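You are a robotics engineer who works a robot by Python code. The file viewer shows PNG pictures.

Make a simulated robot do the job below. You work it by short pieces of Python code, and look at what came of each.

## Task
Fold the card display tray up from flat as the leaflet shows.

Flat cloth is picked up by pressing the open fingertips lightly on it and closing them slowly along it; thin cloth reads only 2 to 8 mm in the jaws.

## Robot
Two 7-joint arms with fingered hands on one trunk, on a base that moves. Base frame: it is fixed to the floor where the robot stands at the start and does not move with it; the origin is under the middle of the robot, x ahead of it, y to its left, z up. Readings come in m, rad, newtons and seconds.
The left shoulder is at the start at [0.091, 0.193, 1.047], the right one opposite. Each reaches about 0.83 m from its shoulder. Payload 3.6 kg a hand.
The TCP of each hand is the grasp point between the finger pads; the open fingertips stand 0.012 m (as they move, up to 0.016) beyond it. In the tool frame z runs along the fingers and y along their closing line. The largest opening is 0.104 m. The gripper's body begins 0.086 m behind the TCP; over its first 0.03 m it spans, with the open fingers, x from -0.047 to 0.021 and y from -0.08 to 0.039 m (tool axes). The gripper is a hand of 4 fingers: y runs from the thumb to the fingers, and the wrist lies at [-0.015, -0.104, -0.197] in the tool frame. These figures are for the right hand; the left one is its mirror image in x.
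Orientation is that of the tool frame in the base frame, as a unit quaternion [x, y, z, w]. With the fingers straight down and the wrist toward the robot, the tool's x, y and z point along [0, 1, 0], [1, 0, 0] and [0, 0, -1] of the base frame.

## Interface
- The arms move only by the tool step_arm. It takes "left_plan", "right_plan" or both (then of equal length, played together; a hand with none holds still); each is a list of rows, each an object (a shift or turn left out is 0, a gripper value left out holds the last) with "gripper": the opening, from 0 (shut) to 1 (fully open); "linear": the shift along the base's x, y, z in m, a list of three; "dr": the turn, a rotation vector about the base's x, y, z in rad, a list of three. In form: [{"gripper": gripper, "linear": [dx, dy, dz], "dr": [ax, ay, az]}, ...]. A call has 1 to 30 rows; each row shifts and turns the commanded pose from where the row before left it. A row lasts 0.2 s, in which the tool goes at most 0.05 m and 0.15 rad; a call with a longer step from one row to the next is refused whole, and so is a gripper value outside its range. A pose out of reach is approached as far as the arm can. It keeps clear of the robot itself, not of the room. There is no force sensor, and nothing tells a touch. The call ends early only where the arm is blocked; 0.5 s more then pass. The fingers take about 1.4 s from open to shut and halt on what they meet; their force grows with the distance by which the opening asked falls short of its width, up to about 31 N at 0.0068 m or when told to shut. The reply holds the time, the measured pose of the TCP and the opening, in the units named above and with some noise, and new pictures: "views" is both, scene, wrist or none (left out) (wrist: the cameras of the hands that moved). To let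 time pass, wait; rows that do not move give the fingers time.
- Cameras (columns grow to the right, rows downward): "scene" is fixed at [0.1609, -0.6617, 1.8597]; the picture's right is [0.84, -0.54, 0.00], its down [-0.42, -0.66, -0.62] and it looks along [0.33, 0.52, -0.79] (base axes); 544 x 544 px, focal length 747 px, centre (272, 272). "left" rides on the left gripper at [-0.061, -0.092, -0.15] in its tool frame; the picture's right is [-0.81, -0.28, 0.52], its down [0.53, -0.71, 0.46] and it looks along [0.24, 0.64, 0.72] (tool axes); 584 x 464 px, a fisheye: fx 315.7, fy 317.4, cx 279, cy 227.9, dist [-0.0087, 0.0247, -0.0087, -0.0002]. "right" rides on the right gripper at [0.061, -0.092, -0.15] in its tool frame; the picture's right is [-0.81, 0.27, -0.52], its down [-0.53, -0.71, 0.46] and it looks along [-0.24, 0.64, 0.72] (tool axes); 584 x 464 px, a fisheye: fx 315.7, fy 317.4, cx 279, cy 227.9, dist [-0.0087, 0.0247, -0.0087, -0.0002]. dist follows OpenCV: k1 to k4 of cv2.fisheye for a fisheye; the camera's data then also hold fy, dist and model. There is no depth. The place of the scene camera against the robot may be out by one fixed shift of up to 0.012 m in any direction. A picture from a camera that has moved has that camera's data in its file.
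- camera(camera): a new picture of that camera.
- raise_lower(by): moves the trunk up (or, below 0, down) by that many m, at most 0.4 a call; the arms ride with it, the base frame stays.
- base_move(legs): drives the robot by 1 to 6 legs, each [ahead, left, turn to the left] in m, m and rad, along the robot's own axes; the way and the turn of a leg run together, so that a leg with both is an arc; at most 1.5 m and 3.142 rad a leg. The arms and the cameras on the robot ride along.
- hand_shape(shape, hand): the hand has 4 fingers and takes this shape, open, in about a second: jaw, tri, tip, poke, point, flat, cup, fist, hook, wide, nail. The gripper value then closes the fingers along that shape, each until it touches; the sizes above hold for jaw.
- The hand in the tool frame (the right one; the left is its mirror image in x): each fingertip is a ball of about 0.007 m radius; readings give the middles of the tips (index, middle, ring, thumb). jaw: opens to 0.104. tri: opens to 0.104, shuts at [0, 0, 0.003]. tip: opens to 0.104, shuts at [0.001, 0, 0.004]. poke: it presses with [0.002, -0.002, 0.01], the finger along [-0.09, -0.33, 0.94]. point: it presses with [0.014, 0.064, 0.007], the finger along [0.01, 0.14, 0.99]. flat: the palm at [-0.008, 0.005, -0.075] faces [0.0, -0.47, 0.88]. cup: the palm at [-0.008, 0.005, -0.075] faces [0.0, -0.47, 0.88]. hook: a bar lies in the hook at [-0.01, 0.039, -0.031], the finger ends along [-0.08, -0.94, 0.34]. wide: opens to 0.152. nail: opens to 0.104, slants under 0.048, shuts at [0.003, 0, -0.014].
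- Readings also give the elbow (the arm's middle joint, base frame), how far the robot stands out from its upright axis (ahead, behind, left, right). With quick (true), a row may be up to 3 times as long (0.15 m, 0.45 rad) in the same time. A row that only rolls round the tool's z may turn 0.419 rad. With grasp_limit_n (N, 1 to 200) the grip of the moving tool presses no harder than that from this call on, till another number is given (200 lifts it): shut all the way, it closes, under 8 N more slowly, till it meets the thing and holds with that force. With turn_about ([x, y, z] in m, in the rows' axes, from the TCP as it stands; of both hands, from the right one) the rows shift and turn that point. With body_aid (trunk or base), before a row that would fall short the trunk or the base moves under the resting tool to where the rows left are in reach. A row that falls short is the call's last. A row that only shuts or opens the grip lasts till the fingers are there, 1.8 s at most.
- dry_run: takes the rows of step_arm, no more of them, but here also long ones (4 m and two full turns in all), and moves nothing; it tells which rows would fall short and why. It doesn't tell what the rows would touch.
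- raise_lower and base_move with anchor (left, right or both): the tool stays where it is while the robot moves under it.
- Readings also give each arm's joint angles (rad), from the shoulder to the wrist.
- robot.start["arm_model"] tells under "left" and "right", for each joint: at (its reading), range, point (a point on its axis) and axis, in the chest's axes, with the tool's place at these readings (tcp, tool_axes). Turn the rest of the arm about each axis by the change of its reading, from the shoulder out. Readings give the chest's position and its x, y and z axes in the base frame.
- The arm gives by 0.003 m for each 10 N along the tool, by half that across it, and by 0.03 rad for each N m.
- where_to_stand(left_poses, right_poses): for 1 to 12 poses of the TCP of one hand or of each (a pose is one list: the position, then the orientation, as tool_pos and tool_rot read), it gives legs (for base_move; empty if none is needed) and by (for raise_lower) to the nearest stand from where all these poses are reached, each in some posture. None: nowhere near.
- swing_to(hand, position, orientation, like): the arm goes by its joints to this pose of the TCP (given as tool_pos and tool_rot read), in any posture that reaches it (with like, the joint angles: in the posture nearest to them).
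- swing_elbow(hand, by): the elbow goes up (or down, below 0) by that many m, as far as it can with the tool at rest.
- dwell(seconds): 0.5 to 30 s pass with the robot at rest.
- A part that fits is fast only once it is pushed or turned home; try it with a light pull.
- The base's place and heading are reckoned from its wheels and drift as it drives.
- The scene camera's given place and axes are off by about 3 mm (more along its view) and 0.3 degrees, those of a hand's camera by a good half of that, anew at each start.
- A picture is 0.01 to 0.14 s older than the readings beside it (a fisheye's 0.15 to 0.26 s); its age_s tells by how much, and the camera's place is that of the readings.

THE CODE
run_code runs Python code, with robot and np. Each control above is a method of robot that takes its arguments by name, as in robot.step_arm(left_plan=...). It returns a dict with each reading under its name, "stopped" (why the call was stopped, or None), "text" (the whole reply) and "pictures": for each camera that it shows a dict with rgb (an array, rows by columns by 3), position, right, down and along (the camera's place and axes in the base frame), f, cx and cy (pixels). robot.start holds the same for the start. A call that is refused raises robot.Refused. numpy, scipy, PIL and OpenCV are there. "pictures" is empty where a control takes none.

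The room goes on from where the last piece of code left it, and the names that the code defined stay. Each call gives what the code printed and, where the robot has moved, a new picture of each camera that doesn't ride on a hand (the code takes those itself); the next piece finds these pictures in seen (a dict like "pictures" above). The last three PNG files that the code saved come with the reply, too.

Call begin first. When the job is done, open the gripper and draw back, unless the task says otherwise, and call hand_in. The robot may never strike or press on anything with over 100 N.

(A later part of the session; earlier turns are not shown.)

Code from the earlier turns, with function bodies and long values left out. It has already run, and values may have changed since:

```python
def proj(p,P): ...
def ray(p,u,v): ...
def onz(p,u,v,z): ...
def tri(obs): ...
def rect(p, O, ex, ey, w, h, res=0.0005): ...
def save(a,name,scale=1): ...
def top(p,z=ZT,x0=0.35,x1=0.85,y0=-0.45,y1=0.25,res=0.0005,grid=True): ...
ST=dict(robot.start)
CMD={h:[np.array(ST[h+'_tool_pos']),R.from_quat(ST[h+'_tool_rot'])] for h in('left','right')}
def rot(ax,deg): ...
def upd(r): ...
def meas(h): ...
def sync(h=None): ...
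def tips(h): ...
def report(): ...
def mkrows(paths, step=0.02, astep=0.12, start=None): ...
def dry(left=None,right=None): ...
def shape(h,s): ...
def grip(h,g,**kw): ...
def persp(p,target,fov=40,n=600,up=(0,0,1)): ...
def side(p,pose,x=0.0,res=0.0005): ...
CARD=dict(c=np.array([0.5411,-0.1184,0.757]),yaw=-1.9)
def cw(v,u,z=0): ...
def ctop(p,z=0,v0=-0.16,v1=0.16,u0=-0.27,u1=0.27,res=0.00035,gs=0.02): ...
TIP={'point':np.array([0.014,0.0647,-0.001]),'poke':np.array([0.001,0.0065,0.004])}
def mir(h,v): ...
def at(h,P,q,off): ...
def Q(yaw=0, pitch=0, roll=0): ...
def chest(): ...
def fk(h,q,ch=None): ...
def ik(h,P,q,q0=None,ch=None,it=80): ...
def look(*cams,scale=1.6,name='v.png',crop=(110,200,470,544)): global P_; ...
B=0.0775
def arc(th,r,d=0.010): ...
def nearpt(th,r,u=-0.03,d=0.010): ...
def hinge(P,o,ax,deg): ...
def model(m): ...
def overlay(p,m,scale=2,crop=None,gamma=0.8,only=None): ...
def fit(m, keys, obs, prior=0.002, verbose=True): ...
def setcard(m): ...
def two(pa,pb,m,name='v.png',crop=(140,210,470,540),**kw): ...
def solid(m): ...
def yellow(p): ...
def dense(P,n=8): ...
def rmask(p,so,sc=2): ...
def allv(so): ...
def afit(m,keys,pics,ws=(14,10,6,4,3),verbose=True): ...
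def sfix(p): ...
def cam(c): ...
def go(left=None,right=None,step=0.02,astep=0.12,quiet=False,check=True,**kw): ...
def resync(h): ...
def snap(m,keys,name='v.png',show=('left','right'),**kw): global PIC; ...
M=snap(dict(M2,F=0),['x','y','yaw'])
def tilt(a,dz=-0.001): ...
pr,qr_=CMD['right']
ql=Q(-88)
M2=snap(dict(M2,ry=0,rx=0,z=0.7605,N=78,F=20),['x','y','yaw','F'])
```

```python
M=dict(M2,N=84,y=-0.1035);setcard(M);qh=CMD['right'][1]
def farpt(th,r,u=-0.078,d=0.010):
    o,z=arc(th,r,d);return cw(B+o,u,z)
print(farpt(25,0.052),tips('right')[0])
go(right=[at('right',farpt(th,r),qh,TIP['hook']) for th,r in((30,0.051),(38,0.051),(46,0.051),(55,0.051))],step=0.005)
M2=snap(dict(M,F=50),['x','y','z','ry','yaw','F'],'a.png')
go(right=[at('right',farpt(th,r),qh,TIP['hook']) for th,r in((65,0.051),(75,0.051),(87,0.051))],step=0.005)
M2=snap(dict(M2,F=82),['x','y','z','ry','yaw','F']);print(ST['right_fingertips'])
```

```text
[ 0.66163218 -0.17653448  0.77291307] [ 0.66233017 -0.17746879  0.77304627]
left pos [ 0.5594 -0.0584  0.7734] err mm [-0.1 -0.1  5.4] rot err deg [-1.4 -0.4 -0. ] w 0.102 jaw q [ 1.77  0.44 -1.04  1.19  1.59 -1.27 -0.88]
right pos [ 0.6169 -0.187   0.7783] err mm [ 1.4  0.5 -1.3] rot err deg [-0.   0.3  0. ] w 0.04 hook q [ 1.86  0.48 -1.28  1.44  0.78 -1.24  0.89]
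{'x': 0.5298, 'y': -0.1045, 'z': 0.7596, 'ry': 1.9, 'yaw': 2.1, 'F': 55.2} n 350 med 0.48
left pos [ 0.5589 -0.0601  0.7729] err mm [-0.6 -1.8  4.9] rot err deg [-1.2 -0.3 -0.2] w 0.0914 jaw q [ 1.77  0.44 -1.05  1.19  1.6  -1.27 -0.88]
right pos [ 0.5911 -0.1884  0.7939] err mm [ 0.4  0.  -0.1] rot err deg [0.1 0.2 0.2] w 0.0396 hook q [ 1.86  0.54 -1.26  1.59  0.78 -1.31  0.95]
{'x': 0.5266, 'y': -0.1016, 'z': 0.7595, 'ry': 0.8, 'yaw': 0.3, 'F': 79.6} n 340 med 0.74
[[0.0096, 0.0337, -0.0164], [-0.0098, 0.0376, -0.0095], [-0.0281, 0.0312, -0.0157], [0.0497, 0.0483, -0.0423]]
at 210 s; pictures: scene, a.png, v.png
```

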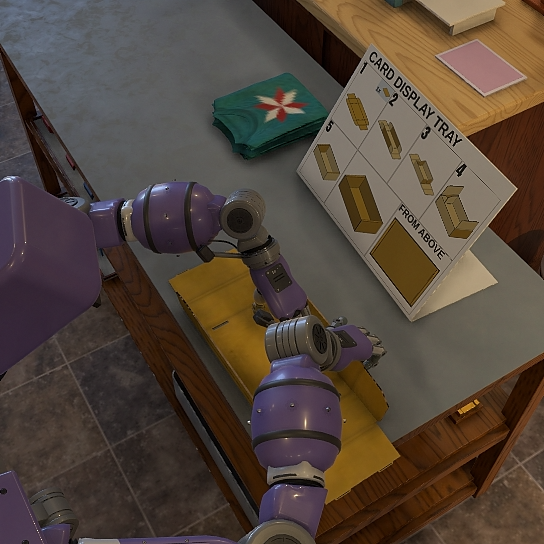

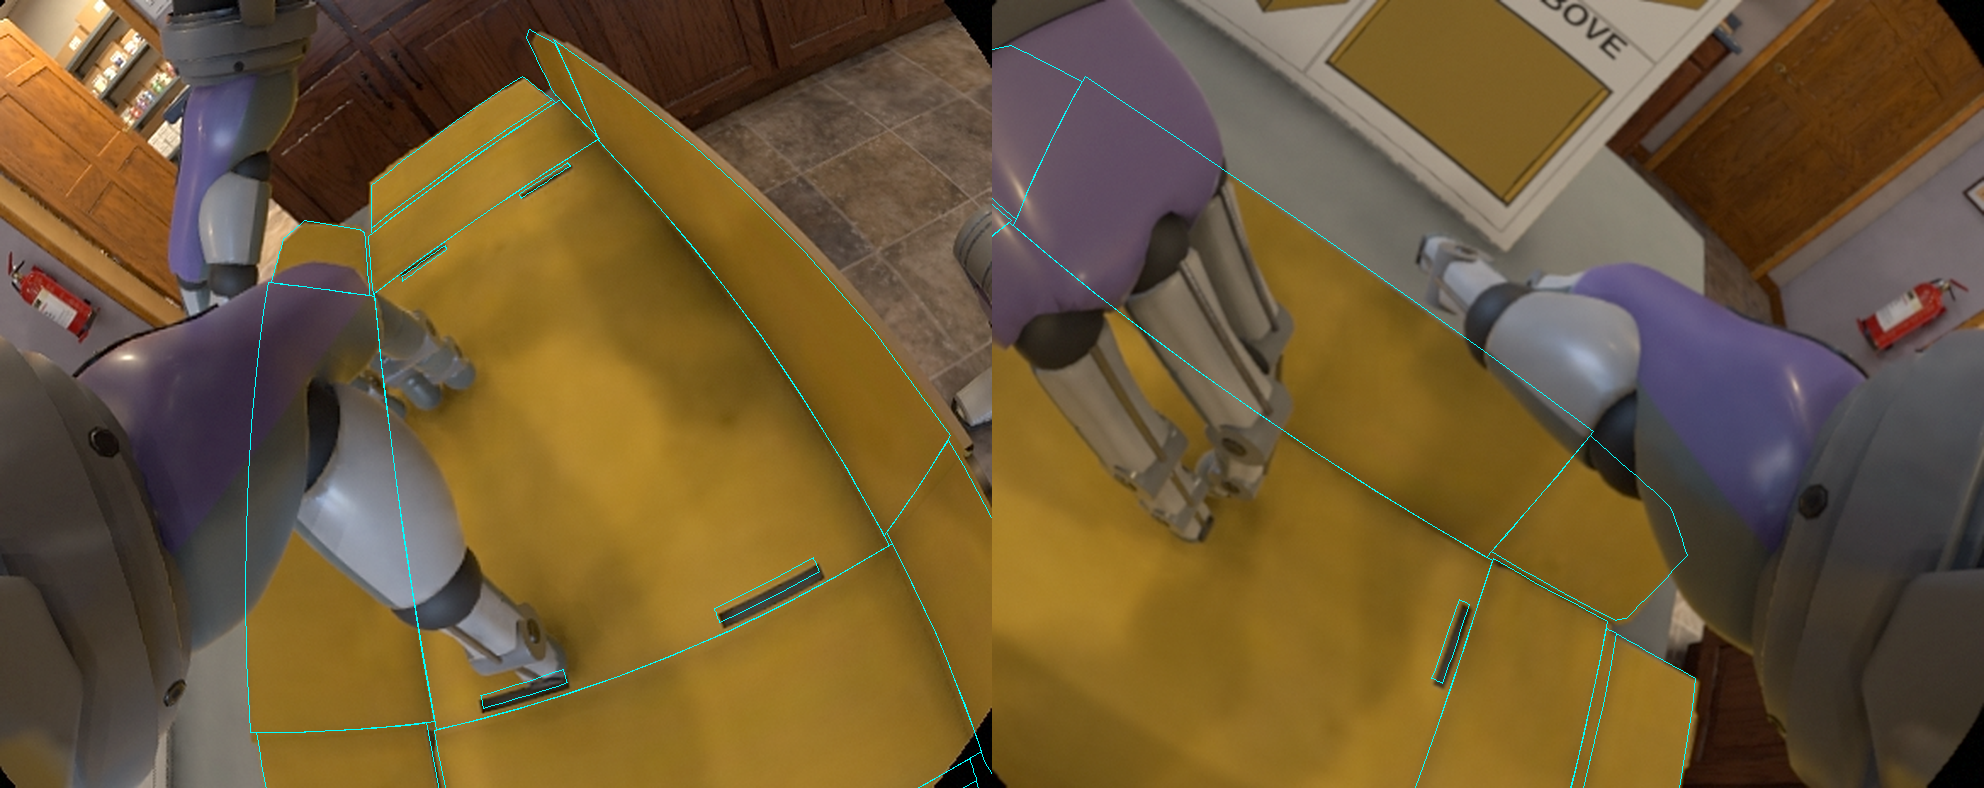

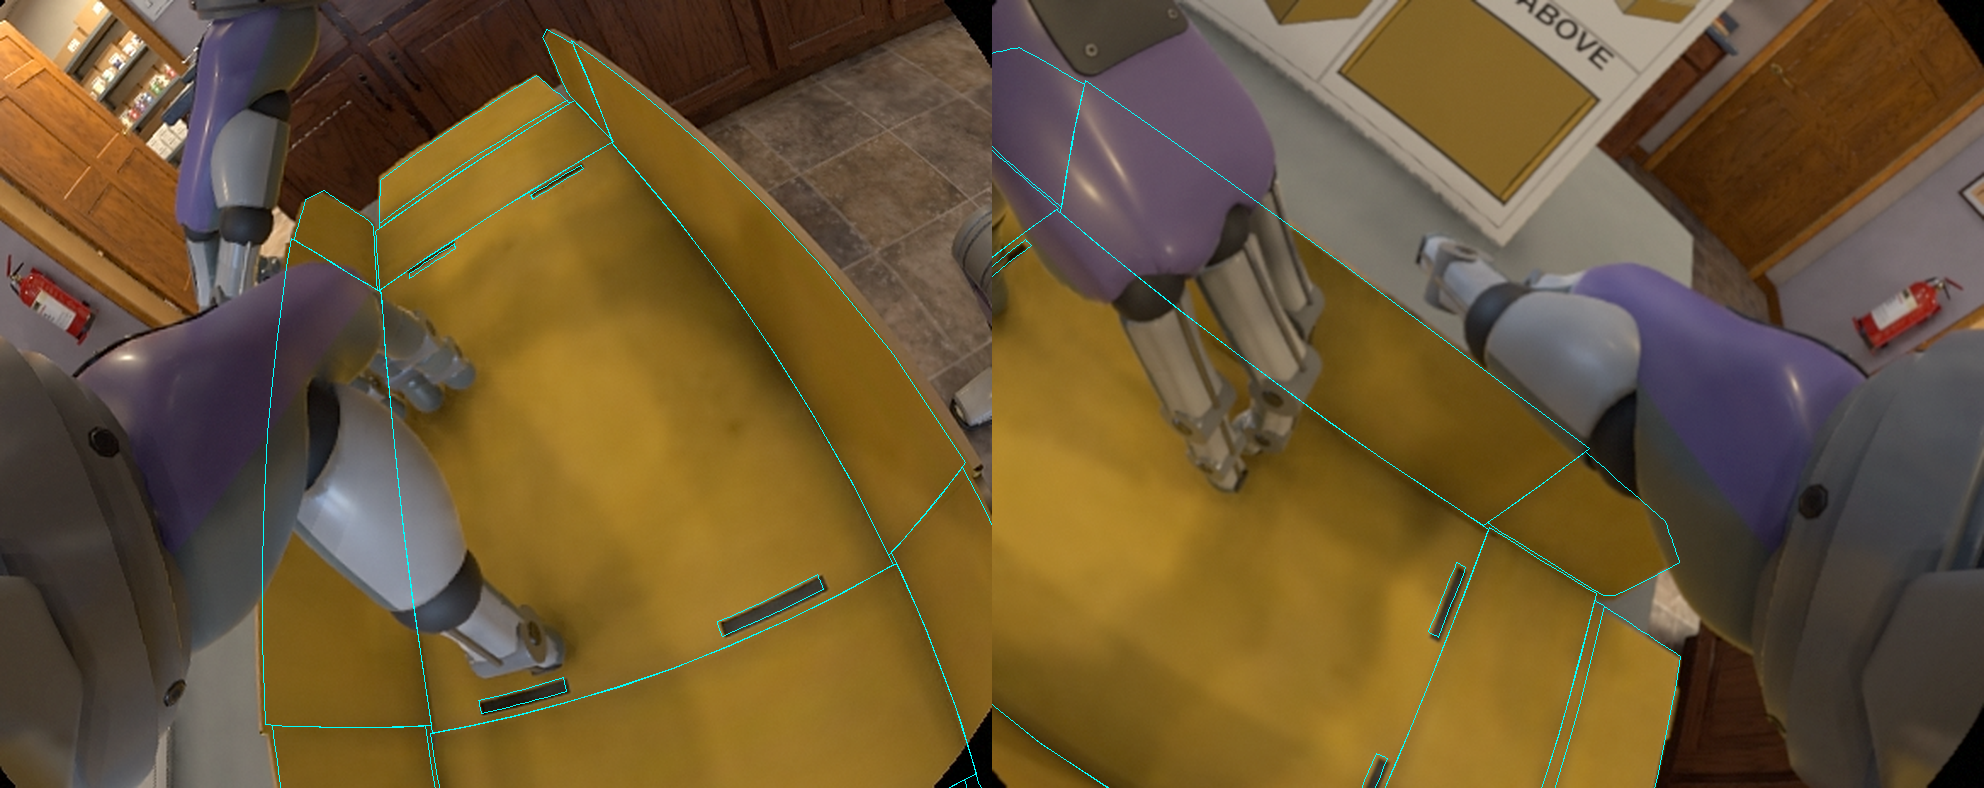

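```python
setcard(M2)
go(right=[at('right',farpt(th,r),qh,TIP['hook']) for th,r in((70,0.052),(55,0.053),(40,0.055))]+[at('right',cw(0.148,-0.08,0.035),qh,TIP['hook']),at('right',cw(0.15,-0.09,0.11),qh,TIP['hook']),(cw(0.08,-0.12,0.14),Q(0,0))],step=0.01,quiet=True)
go(left=[(cw(0.03,0.05,0.03),Q(-88)),(cw(-0.012,0.05,0.03),Q(-88))],step=0.01,quiet=True)
shape('right','jaw');grip('right',0.5)
M=snap(dict(M2,F=50,z=0.7605,ry=0,rx=0),['x','y','yaw','F','N'])
```

```text
right jaw [[0.0056, 0.0574, 0.0027], [-0.011, 0.0576, 0.0027], [-0.0267, 0.0563, 0.0005], [0.0047, -0.055, 0.0032]] 0.0973
right w 0.0513 [[0.0066, 0.033, 0.0044], [-0.011, 0.0328, 0.0037], [-0.0264, 0.0336, 0.0007], [-0.0007, -0.0329, 0.0037]]
{'x': 0.5261, 'y': -0.1027, 'yaw': 0.5, 'F': 56.0, 'N': 85.9} n 358 med 0.55
at 221 s; pictures: scene, v.png
```

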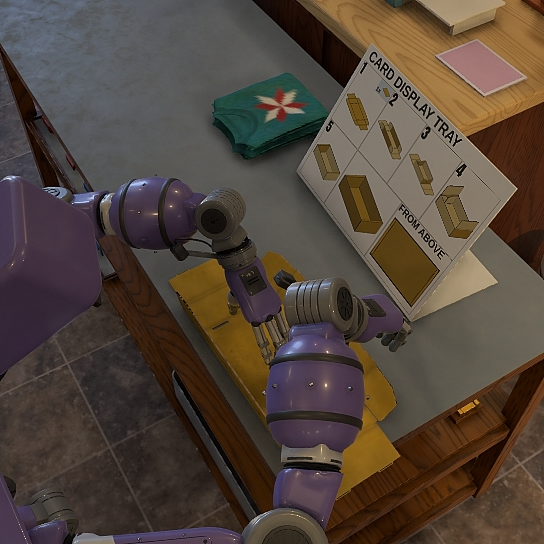

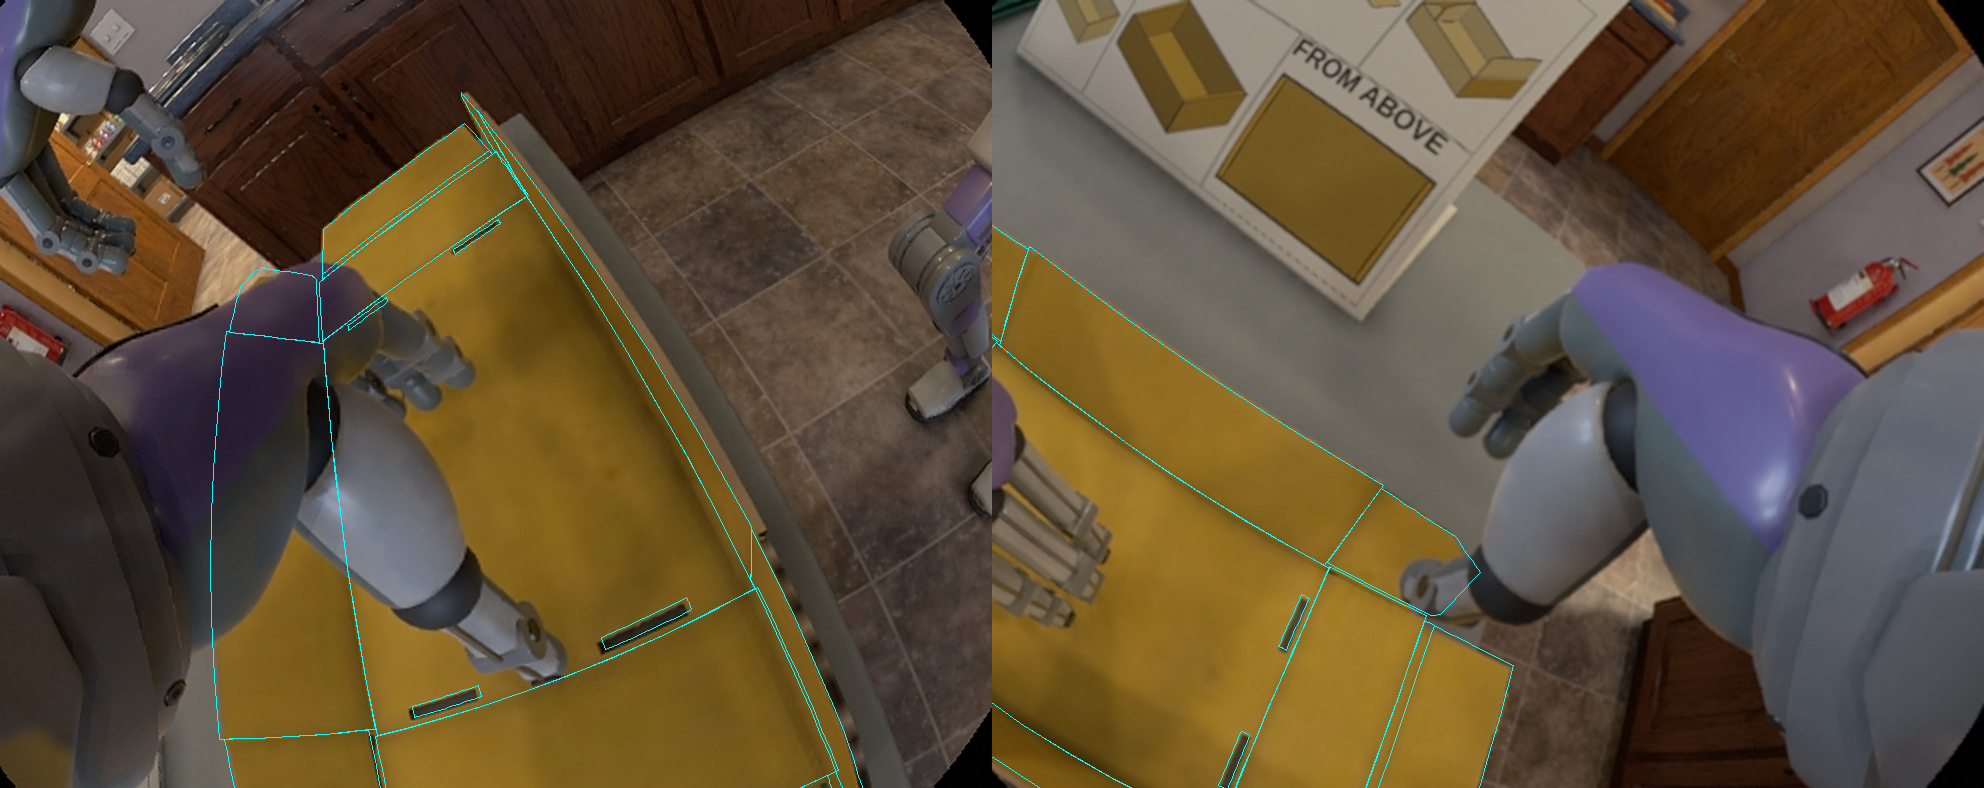

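```python
setcard(M);ql=Q(-89)
go(left=[(cw(-0.01,0.045,0.022),ql)],step=0.01,quiet=True);go(left=[(cw(-0.01,0.045,0.009),ql)],step=0.004,quiet=True)
JT=[0,0,0.003]
def pin(th,r,pit,u=-0.065): return at('right',farpt(th,r,u,0.0015),Q(0,pit),JT)
go(right=[(cw(0.11,-0.075,0.11),Q(0,-12)),pin(55,0.075,-15),pin(55,0.05,-15)],step=0.01)
snap(M,None,'a.png')
grip('right',0.0,grasp_limit_n=22);upd(robot.dwell(seconds=0.5))
go(right=[pin(65,0.0495,-12),pin(78,0.049,-6),pin(90,0.048,0)],step=0.005,astep=0.05)
M2=snap(dict(M,F=88),['x','y','yaw','F'])
```

```text
left pos [ 0.5157 -0.0571  0.7719] err mm [-0.   0.7  2.9] rot err deg [-1.3 -0.4  0.3] w 0.1018 jaw q [ 1.72  0.53 -1.06  1.41  1.61 -1.28 -0.84]
right pos [ 0.6329 -0.1666  0.8033] err mm [-1.9  0.2  0.3] rot err deg [ 0.1 -0.2  0.1] w 0.0518 jaw q [ 2.    0.23 -1.23  0.97  1.   -1.4   0.69]
right w 0.0025 [[0.0058, 0.0102, 0.0049], [-0.0108, 0.0102, 0.0041], [-0.0271, 0.0131, -0.0002], [-0.0001, -0.0026, 0.0022]]
left pos [ 0.5154 -0.0601  0.7721] err mm [-0.3 -2.3  3.1] rot err deg [-1.1 -0.2  0.1] w 0.093 jaw q [ 1.72  0.53 -1.06  1.41  1.61 -1.28 -0.84]
right pos [ 0.6089 -0.168   0.8134] err mm [ 3.3 -0.9  2.4] rot err deg [ 0.2 -0.4  0.2] w 0.0024 jaw q [ 1.93  0.45 -1.3   1.5   0.78 -1.35  1.02]
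{'x': 0.5242, 'y': -0.1032, 'yaw': -0.1, 'F': 82.7} n 362 med 0.6
at 238 s; pictures: scene, a.png, v.png
```

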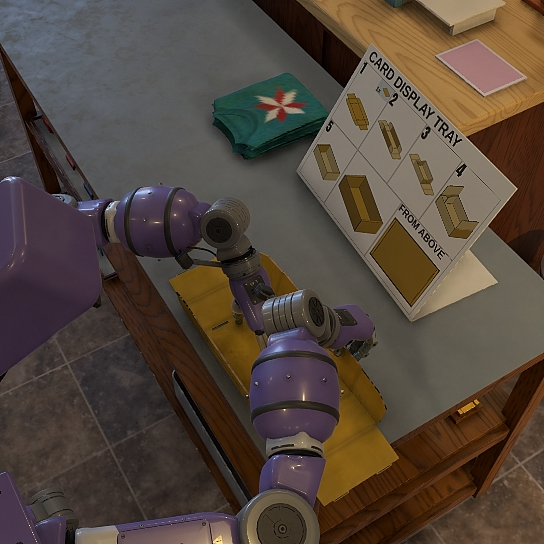

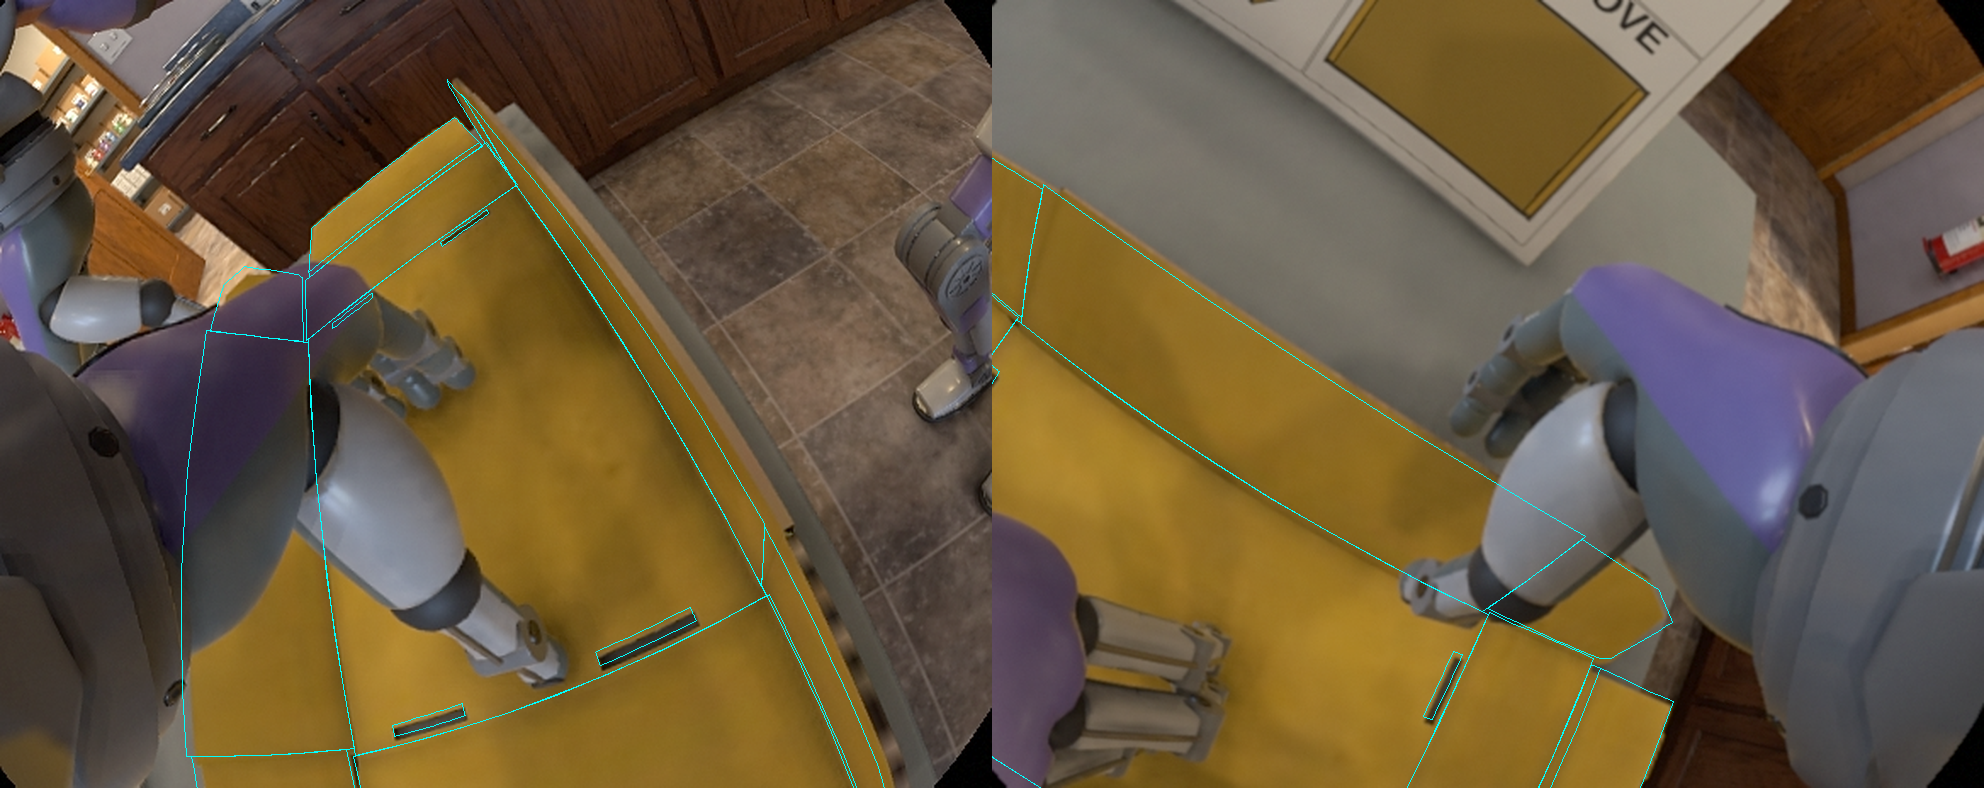

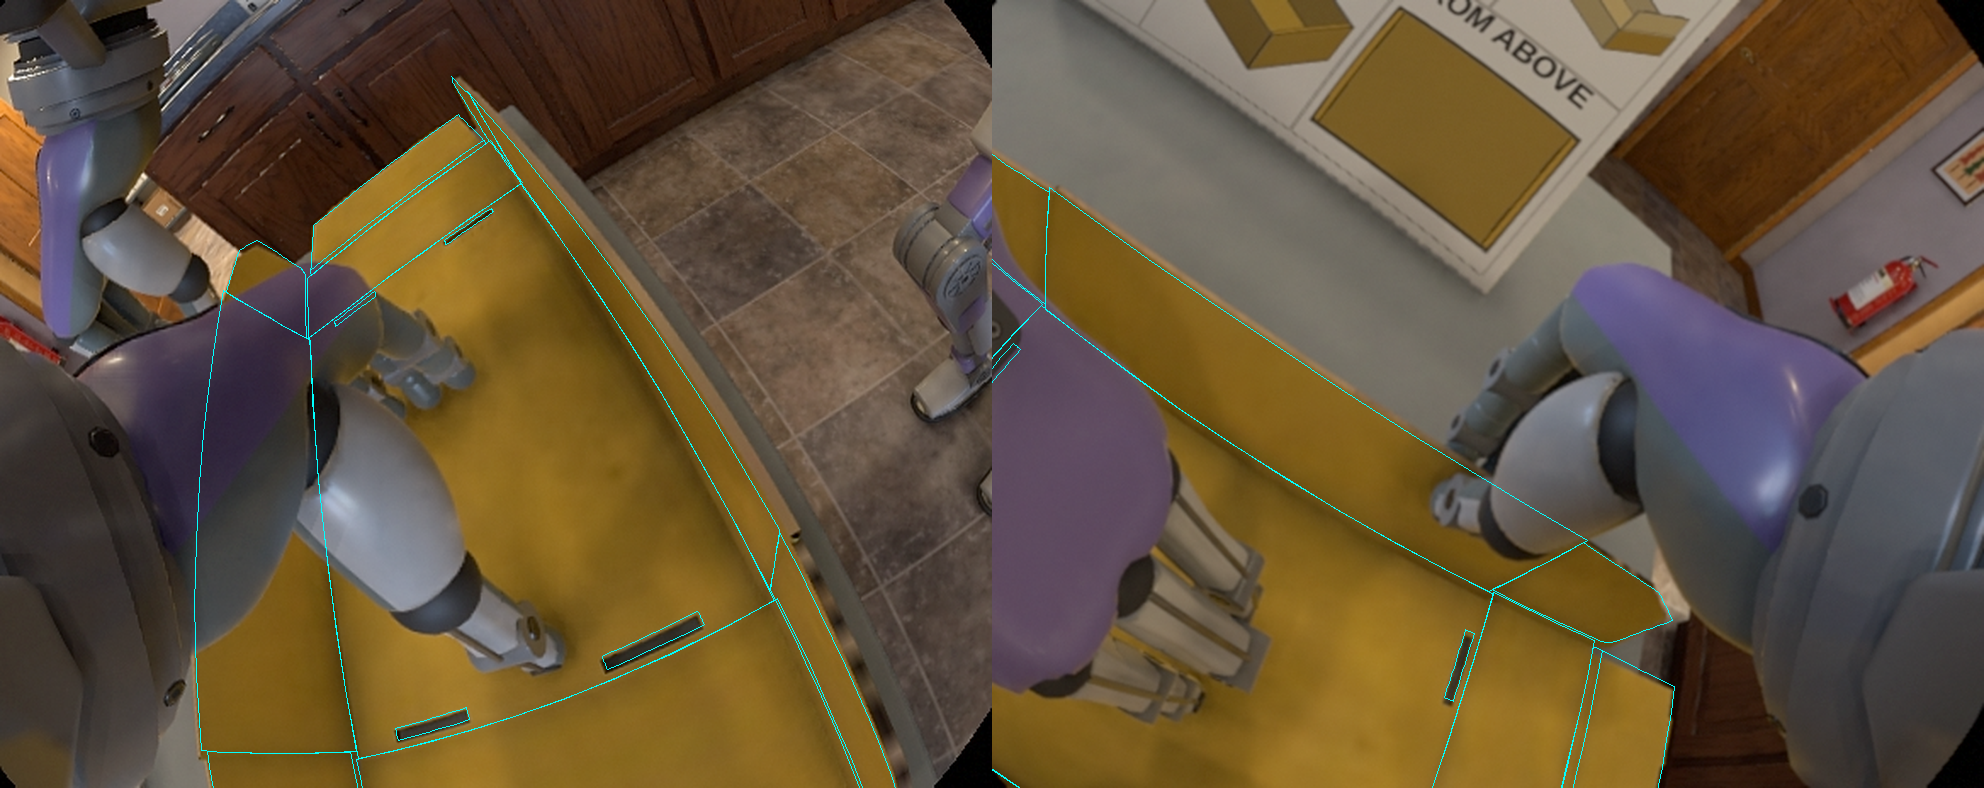

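```python
go(right=[pin(100,0.047,7),pin(110,0.046,14),pin(120,0.0455,21)],step=0.004,astep=0.04)
M2=snap(dict(M2,F=110),['x','y','yaw','F']);print(ST['right_fingertips'])
def toc(P,m): return (rot('z',-m['yaw'])).apply(np.array(P)-[m['x'],m['y'],m['z']])
c=toc(tips('right')[[0,3]].mean(0),M2);print(c,np.degrees(np.arctan2(c[2],c[0]-B)),np.hypot(c[2],c[0]-B))
```

```text
left pos [ 0.5154 -0.0599  0.7726] err mm [-0.3 -2.1  3.6] rot err deg [-1.1 -0.2  0. ] w 0.0913 jaw q [ 1.72  0.53 -1.06  1.41  1.61 -1.28 -0.84]
right pos [ 0.5828 -0.1671  0.8109] err mm [1.2 0.2 7.9] rot err deg [-0.1 -0.5  0.1] w 0.0045 jaw q [ 1.8   0.58 -1.38  1.87  0.27 -1.33  1.33]
{'x': 0.5239, 'y': -0.1032, 'yaw': -0.1, 'F': 109.0} n 329 med 0.57
[[0.0041, 0.0085, 0.0028], [-0.0098, 0.0108, 0.0025], [-0.0278, 0.0114, -0.0018], [0.0001, -0.0036, 0.0012]]
[ 0.06190058 -0.06166816  0.04943564] 107.51309001157264 0.051838443756294504
at 244 s; pictures: scene, v.png
```

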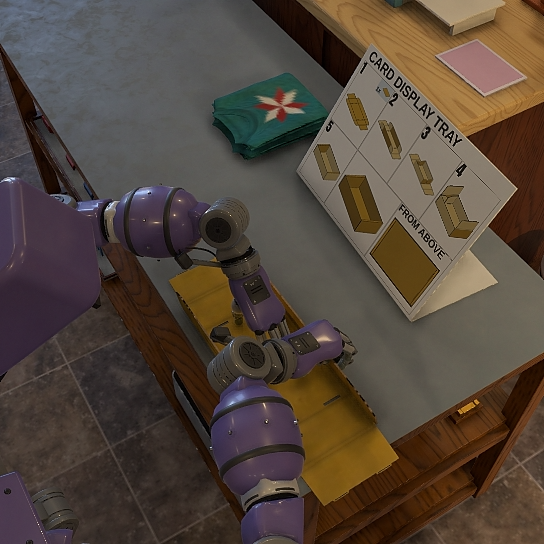

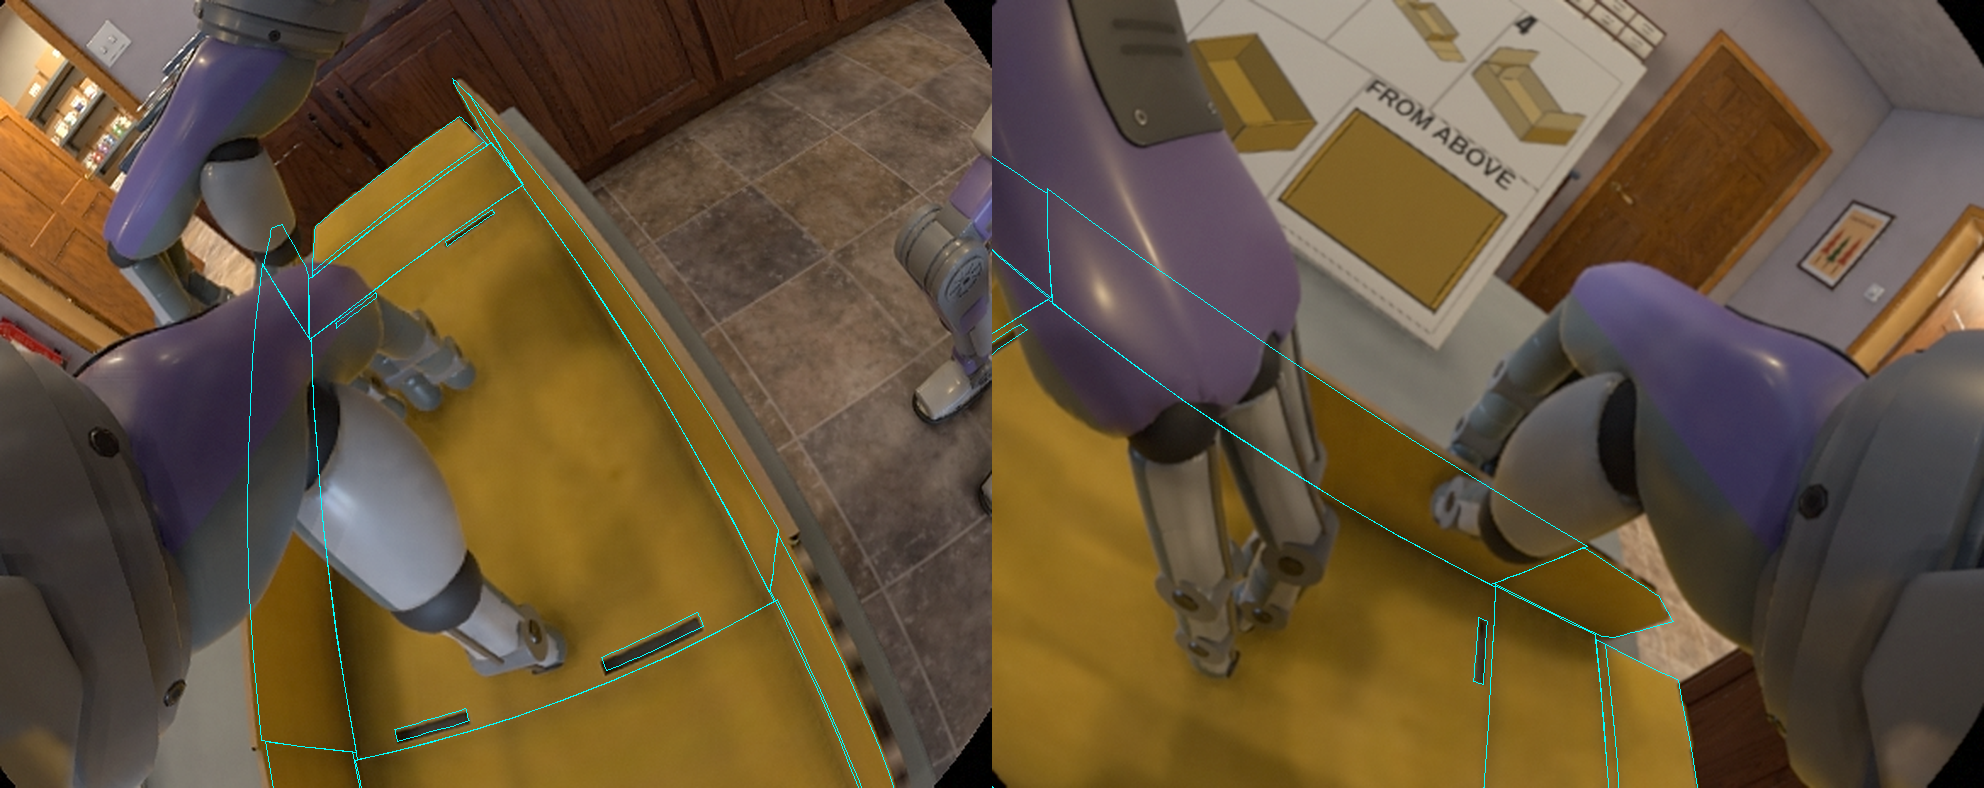

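```python
for th in(127,131,134,137):
    go(right=[pin(th,0.047,21+(th-120)*0.7)],step=0.003,astep=0.04,quiet=True)
    c=toc(tips('right')[[0,3]].mean(0),M2);a=np.degrees(np.arctan2(c[2],c[0]-B));print(th,a,np.hypot(c[2],c[0]-B))
    if a>119.5: break
M2=snap(dict(M2,F=121),['x','y','yaw','F'],'a.png')
go(right=[pin(120,0.049,20),pin(105,0.051,10),pin(93,0.052,2)],step=0.005,astep=0.06,quiet=True)
grip('right',0.4)
go(right=[pin(90,0.09,0),(cw(0.05,-0.12,0.14),Q(0,0))],step=0.015,quiet=True)
M2=snap(dict(M2,F=88),['x','y','yaw','F','N'])
```

```text
127 113.69157326573793 0.052098629128961925
131 118.95251409458608 0.05095780588052835
134 122.81485927633013 0.05153817346830017
{'x': 0.524, 'y': -0.1025, 'yaw': -0.2, 'F': 125.1} n 335 med 0.71
right w 0.0427 [[0.006, 0.0284, 0.0042], [-0.0109, 0.0283, 0.0045], [-0.0273, 0.0285, -0.0001], [-0.0003, -0.0292, 0.003]]
{'x': 0.5251, 'y': -0.1025, 'yaw': 0.1, 'F': 91.0, 'N': 84.9} n 357 med 0.44
at 259 s; pictures: scene, a.png, v.png
```

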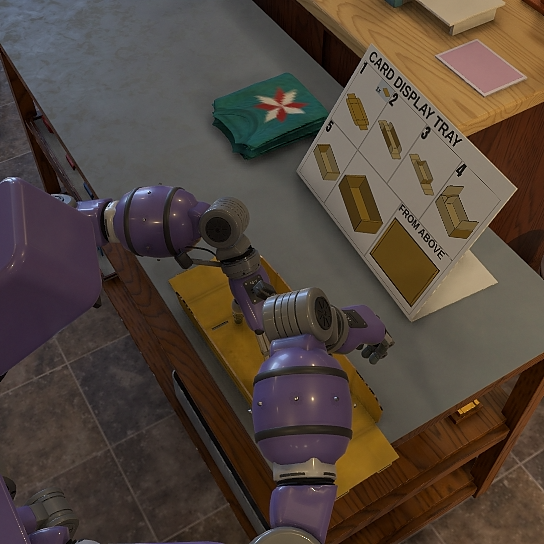

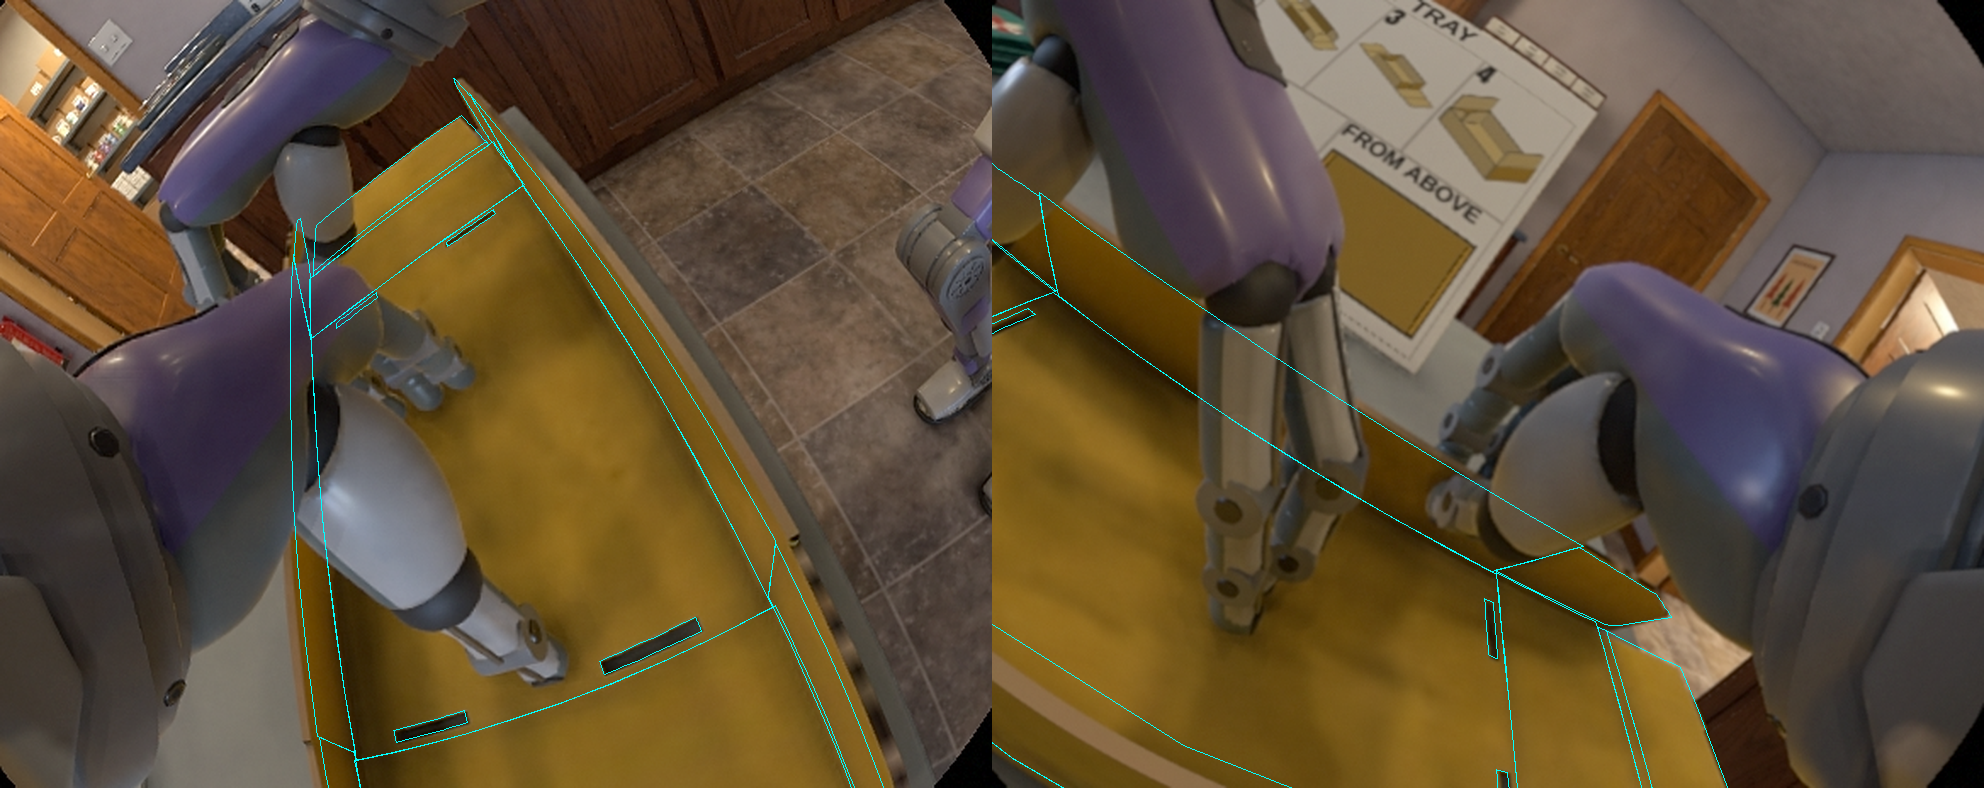

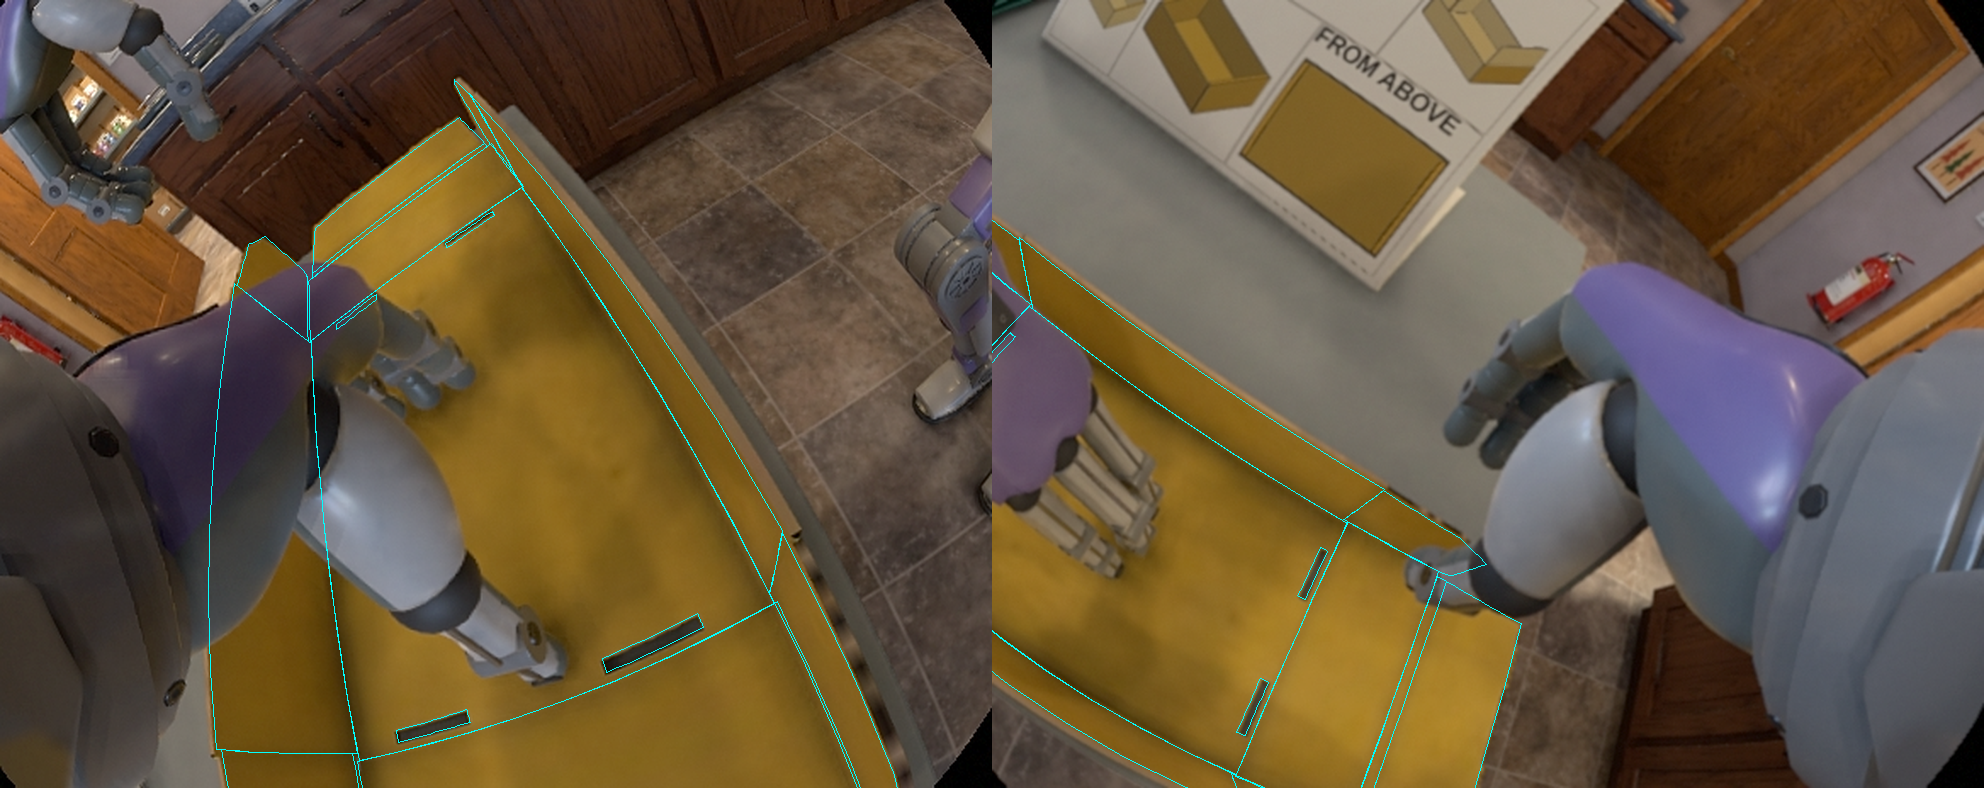

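```python
M=dict(M2);setcard(M)
def pinN(th,r,pit,u=-0.068): return at('right',nearpt(th,r,u,0.0015),Q(0,pit),JT)
path=[(cw(-0.03,-0.10,0.13),Q(0,5)),pinN(85,0.10,8),pinN(84,0.05,8)]
dry(right=path+[pinN(105,0.047,-3),pinN(130,0.046,-12)])
```

```text
every row is in reach
right fingertips at the last pose, as now bent (base frame): [[0.502, -0.164, 0.789], [0.502, -0.181, 0.789], [0.504, -0.197, 0.793], [0.447, -0.17, 0.802]]
at 259 s; pictures: scene
```

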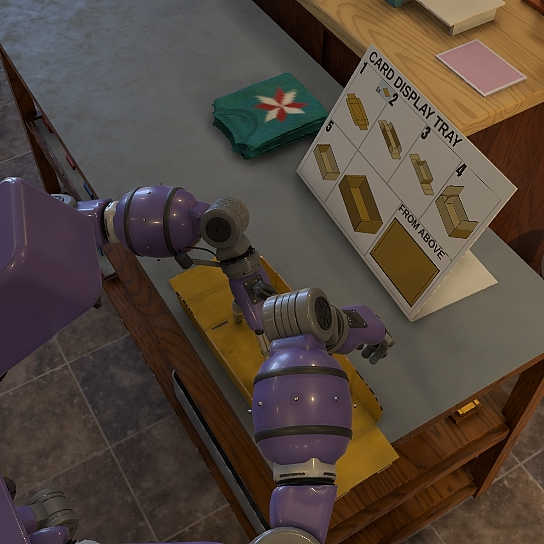

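```python
go(right=path[:2],step=0.02,quiet=True);go(right=path[2:],step=0.01,quiet=True)
grip('right',0.0,grasp_limit_n=22);upd(robot.dwell(seconds=0.5))
def angN(m):
    c=toc(tips('right')[[0,3]].mean(0),m);return np.degrees(np.arctan2(c[2],-c[0]-B)),np.hypot(c[2],-c[0]-B)
print(angN(M))
go(right=[pinN(95,0.0485,2),pinN(105,0.0475,-3),pinN(115,0.047,-8)],step=0.004,astep=0.04)
M2=snap(dict(M,N=110),['x','y','yaw'],'a.png');print(angN(M2))
for th in(119,122,125,128,131,134):
    go(right=[pinN(th,0.047,-8-(th-115)*0.4)],step=0.003,astep=0.04,quiet=True)
    a,r=angN(M2);print(th,a,r)
    if a>120.3: break
M2=snap(dict(M2,N=122),['x','y','yaw'],'a.png');print(angN(M2))
go(right=[pinN(112,0.049,-7),pinN(100,0.05,-2),pinN(91,0.051,2)],step=0.005,astep=0.06,quiet=True)
grip('right',0.4)
go(right=[pinN(90,0.10,5),(cw(-0.02,-0.14,0.13),Q(20,5))],step=0.015,quiet=True)
M2=snap(dict(M2,N=89),['x','y','yaw','F','N'])
```

```text
right w 0.0006 [[0.0062, 0.007, 0.0052], [-0.0109, 0.0079, 0.0039], [-0.0266, 0.0068, 0.0004], [-0.0005, -0.0096, 0.0027]]
(np.float64(79.33634496180619), np.float64(0.050499001535025526))
left pos [ 0.5153 -0.0591  0.7741] err mm [-0.4 -1.3  5.1] rot err deg [-1.3 -0.4  0.3] w 0.0939 jaw q [ 1.72  0.53 -1.06  1.41  1.61 -1.28 -0.84]
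right pos [ 0.464  -0.1703  0.8089] err mm [-2.7  0.3  2.7] rot err deg [0.3 0.  0.3] w 0.0 jaw q [ 1.89  0.61 -1.3   2.01  0.89 -1.62  1.28]
{'x': 0.5241, 'y': -0.1025, 'yaw': 0.1} n 326 med 0.48
(np.float64(109.06080297946278), np.float64(0.04838857067804613))
119 114.88136226822833 0.049653780301140996
122 117.64508524248924 0.04988470059149906
125 119.71114147580049 0.049652180540806126
128 122.06265376970184 0.04928946936845264
{'x': 0.5243, 'y': -0.1024, 'yaw': 0.1} n 389 med 0.42
(np.float64(122.21162538975383), np.float64(0.049133659547869094))
right w 0.0405 [[0.0059, 0.0277, 0.0036], [-0.0113, 0.029, 0.0033], [-0.0268, 0.0297, 0.0003], [0.0, -0.0286, 0.0028]]
{'x': 0.5254, 'y': -0.1031, 'yaw': 0.2, 'F': 91.9, 'N': 91.4} n 415 med 0.57
at 283 s; pictures: scene, a.png, v.png
```

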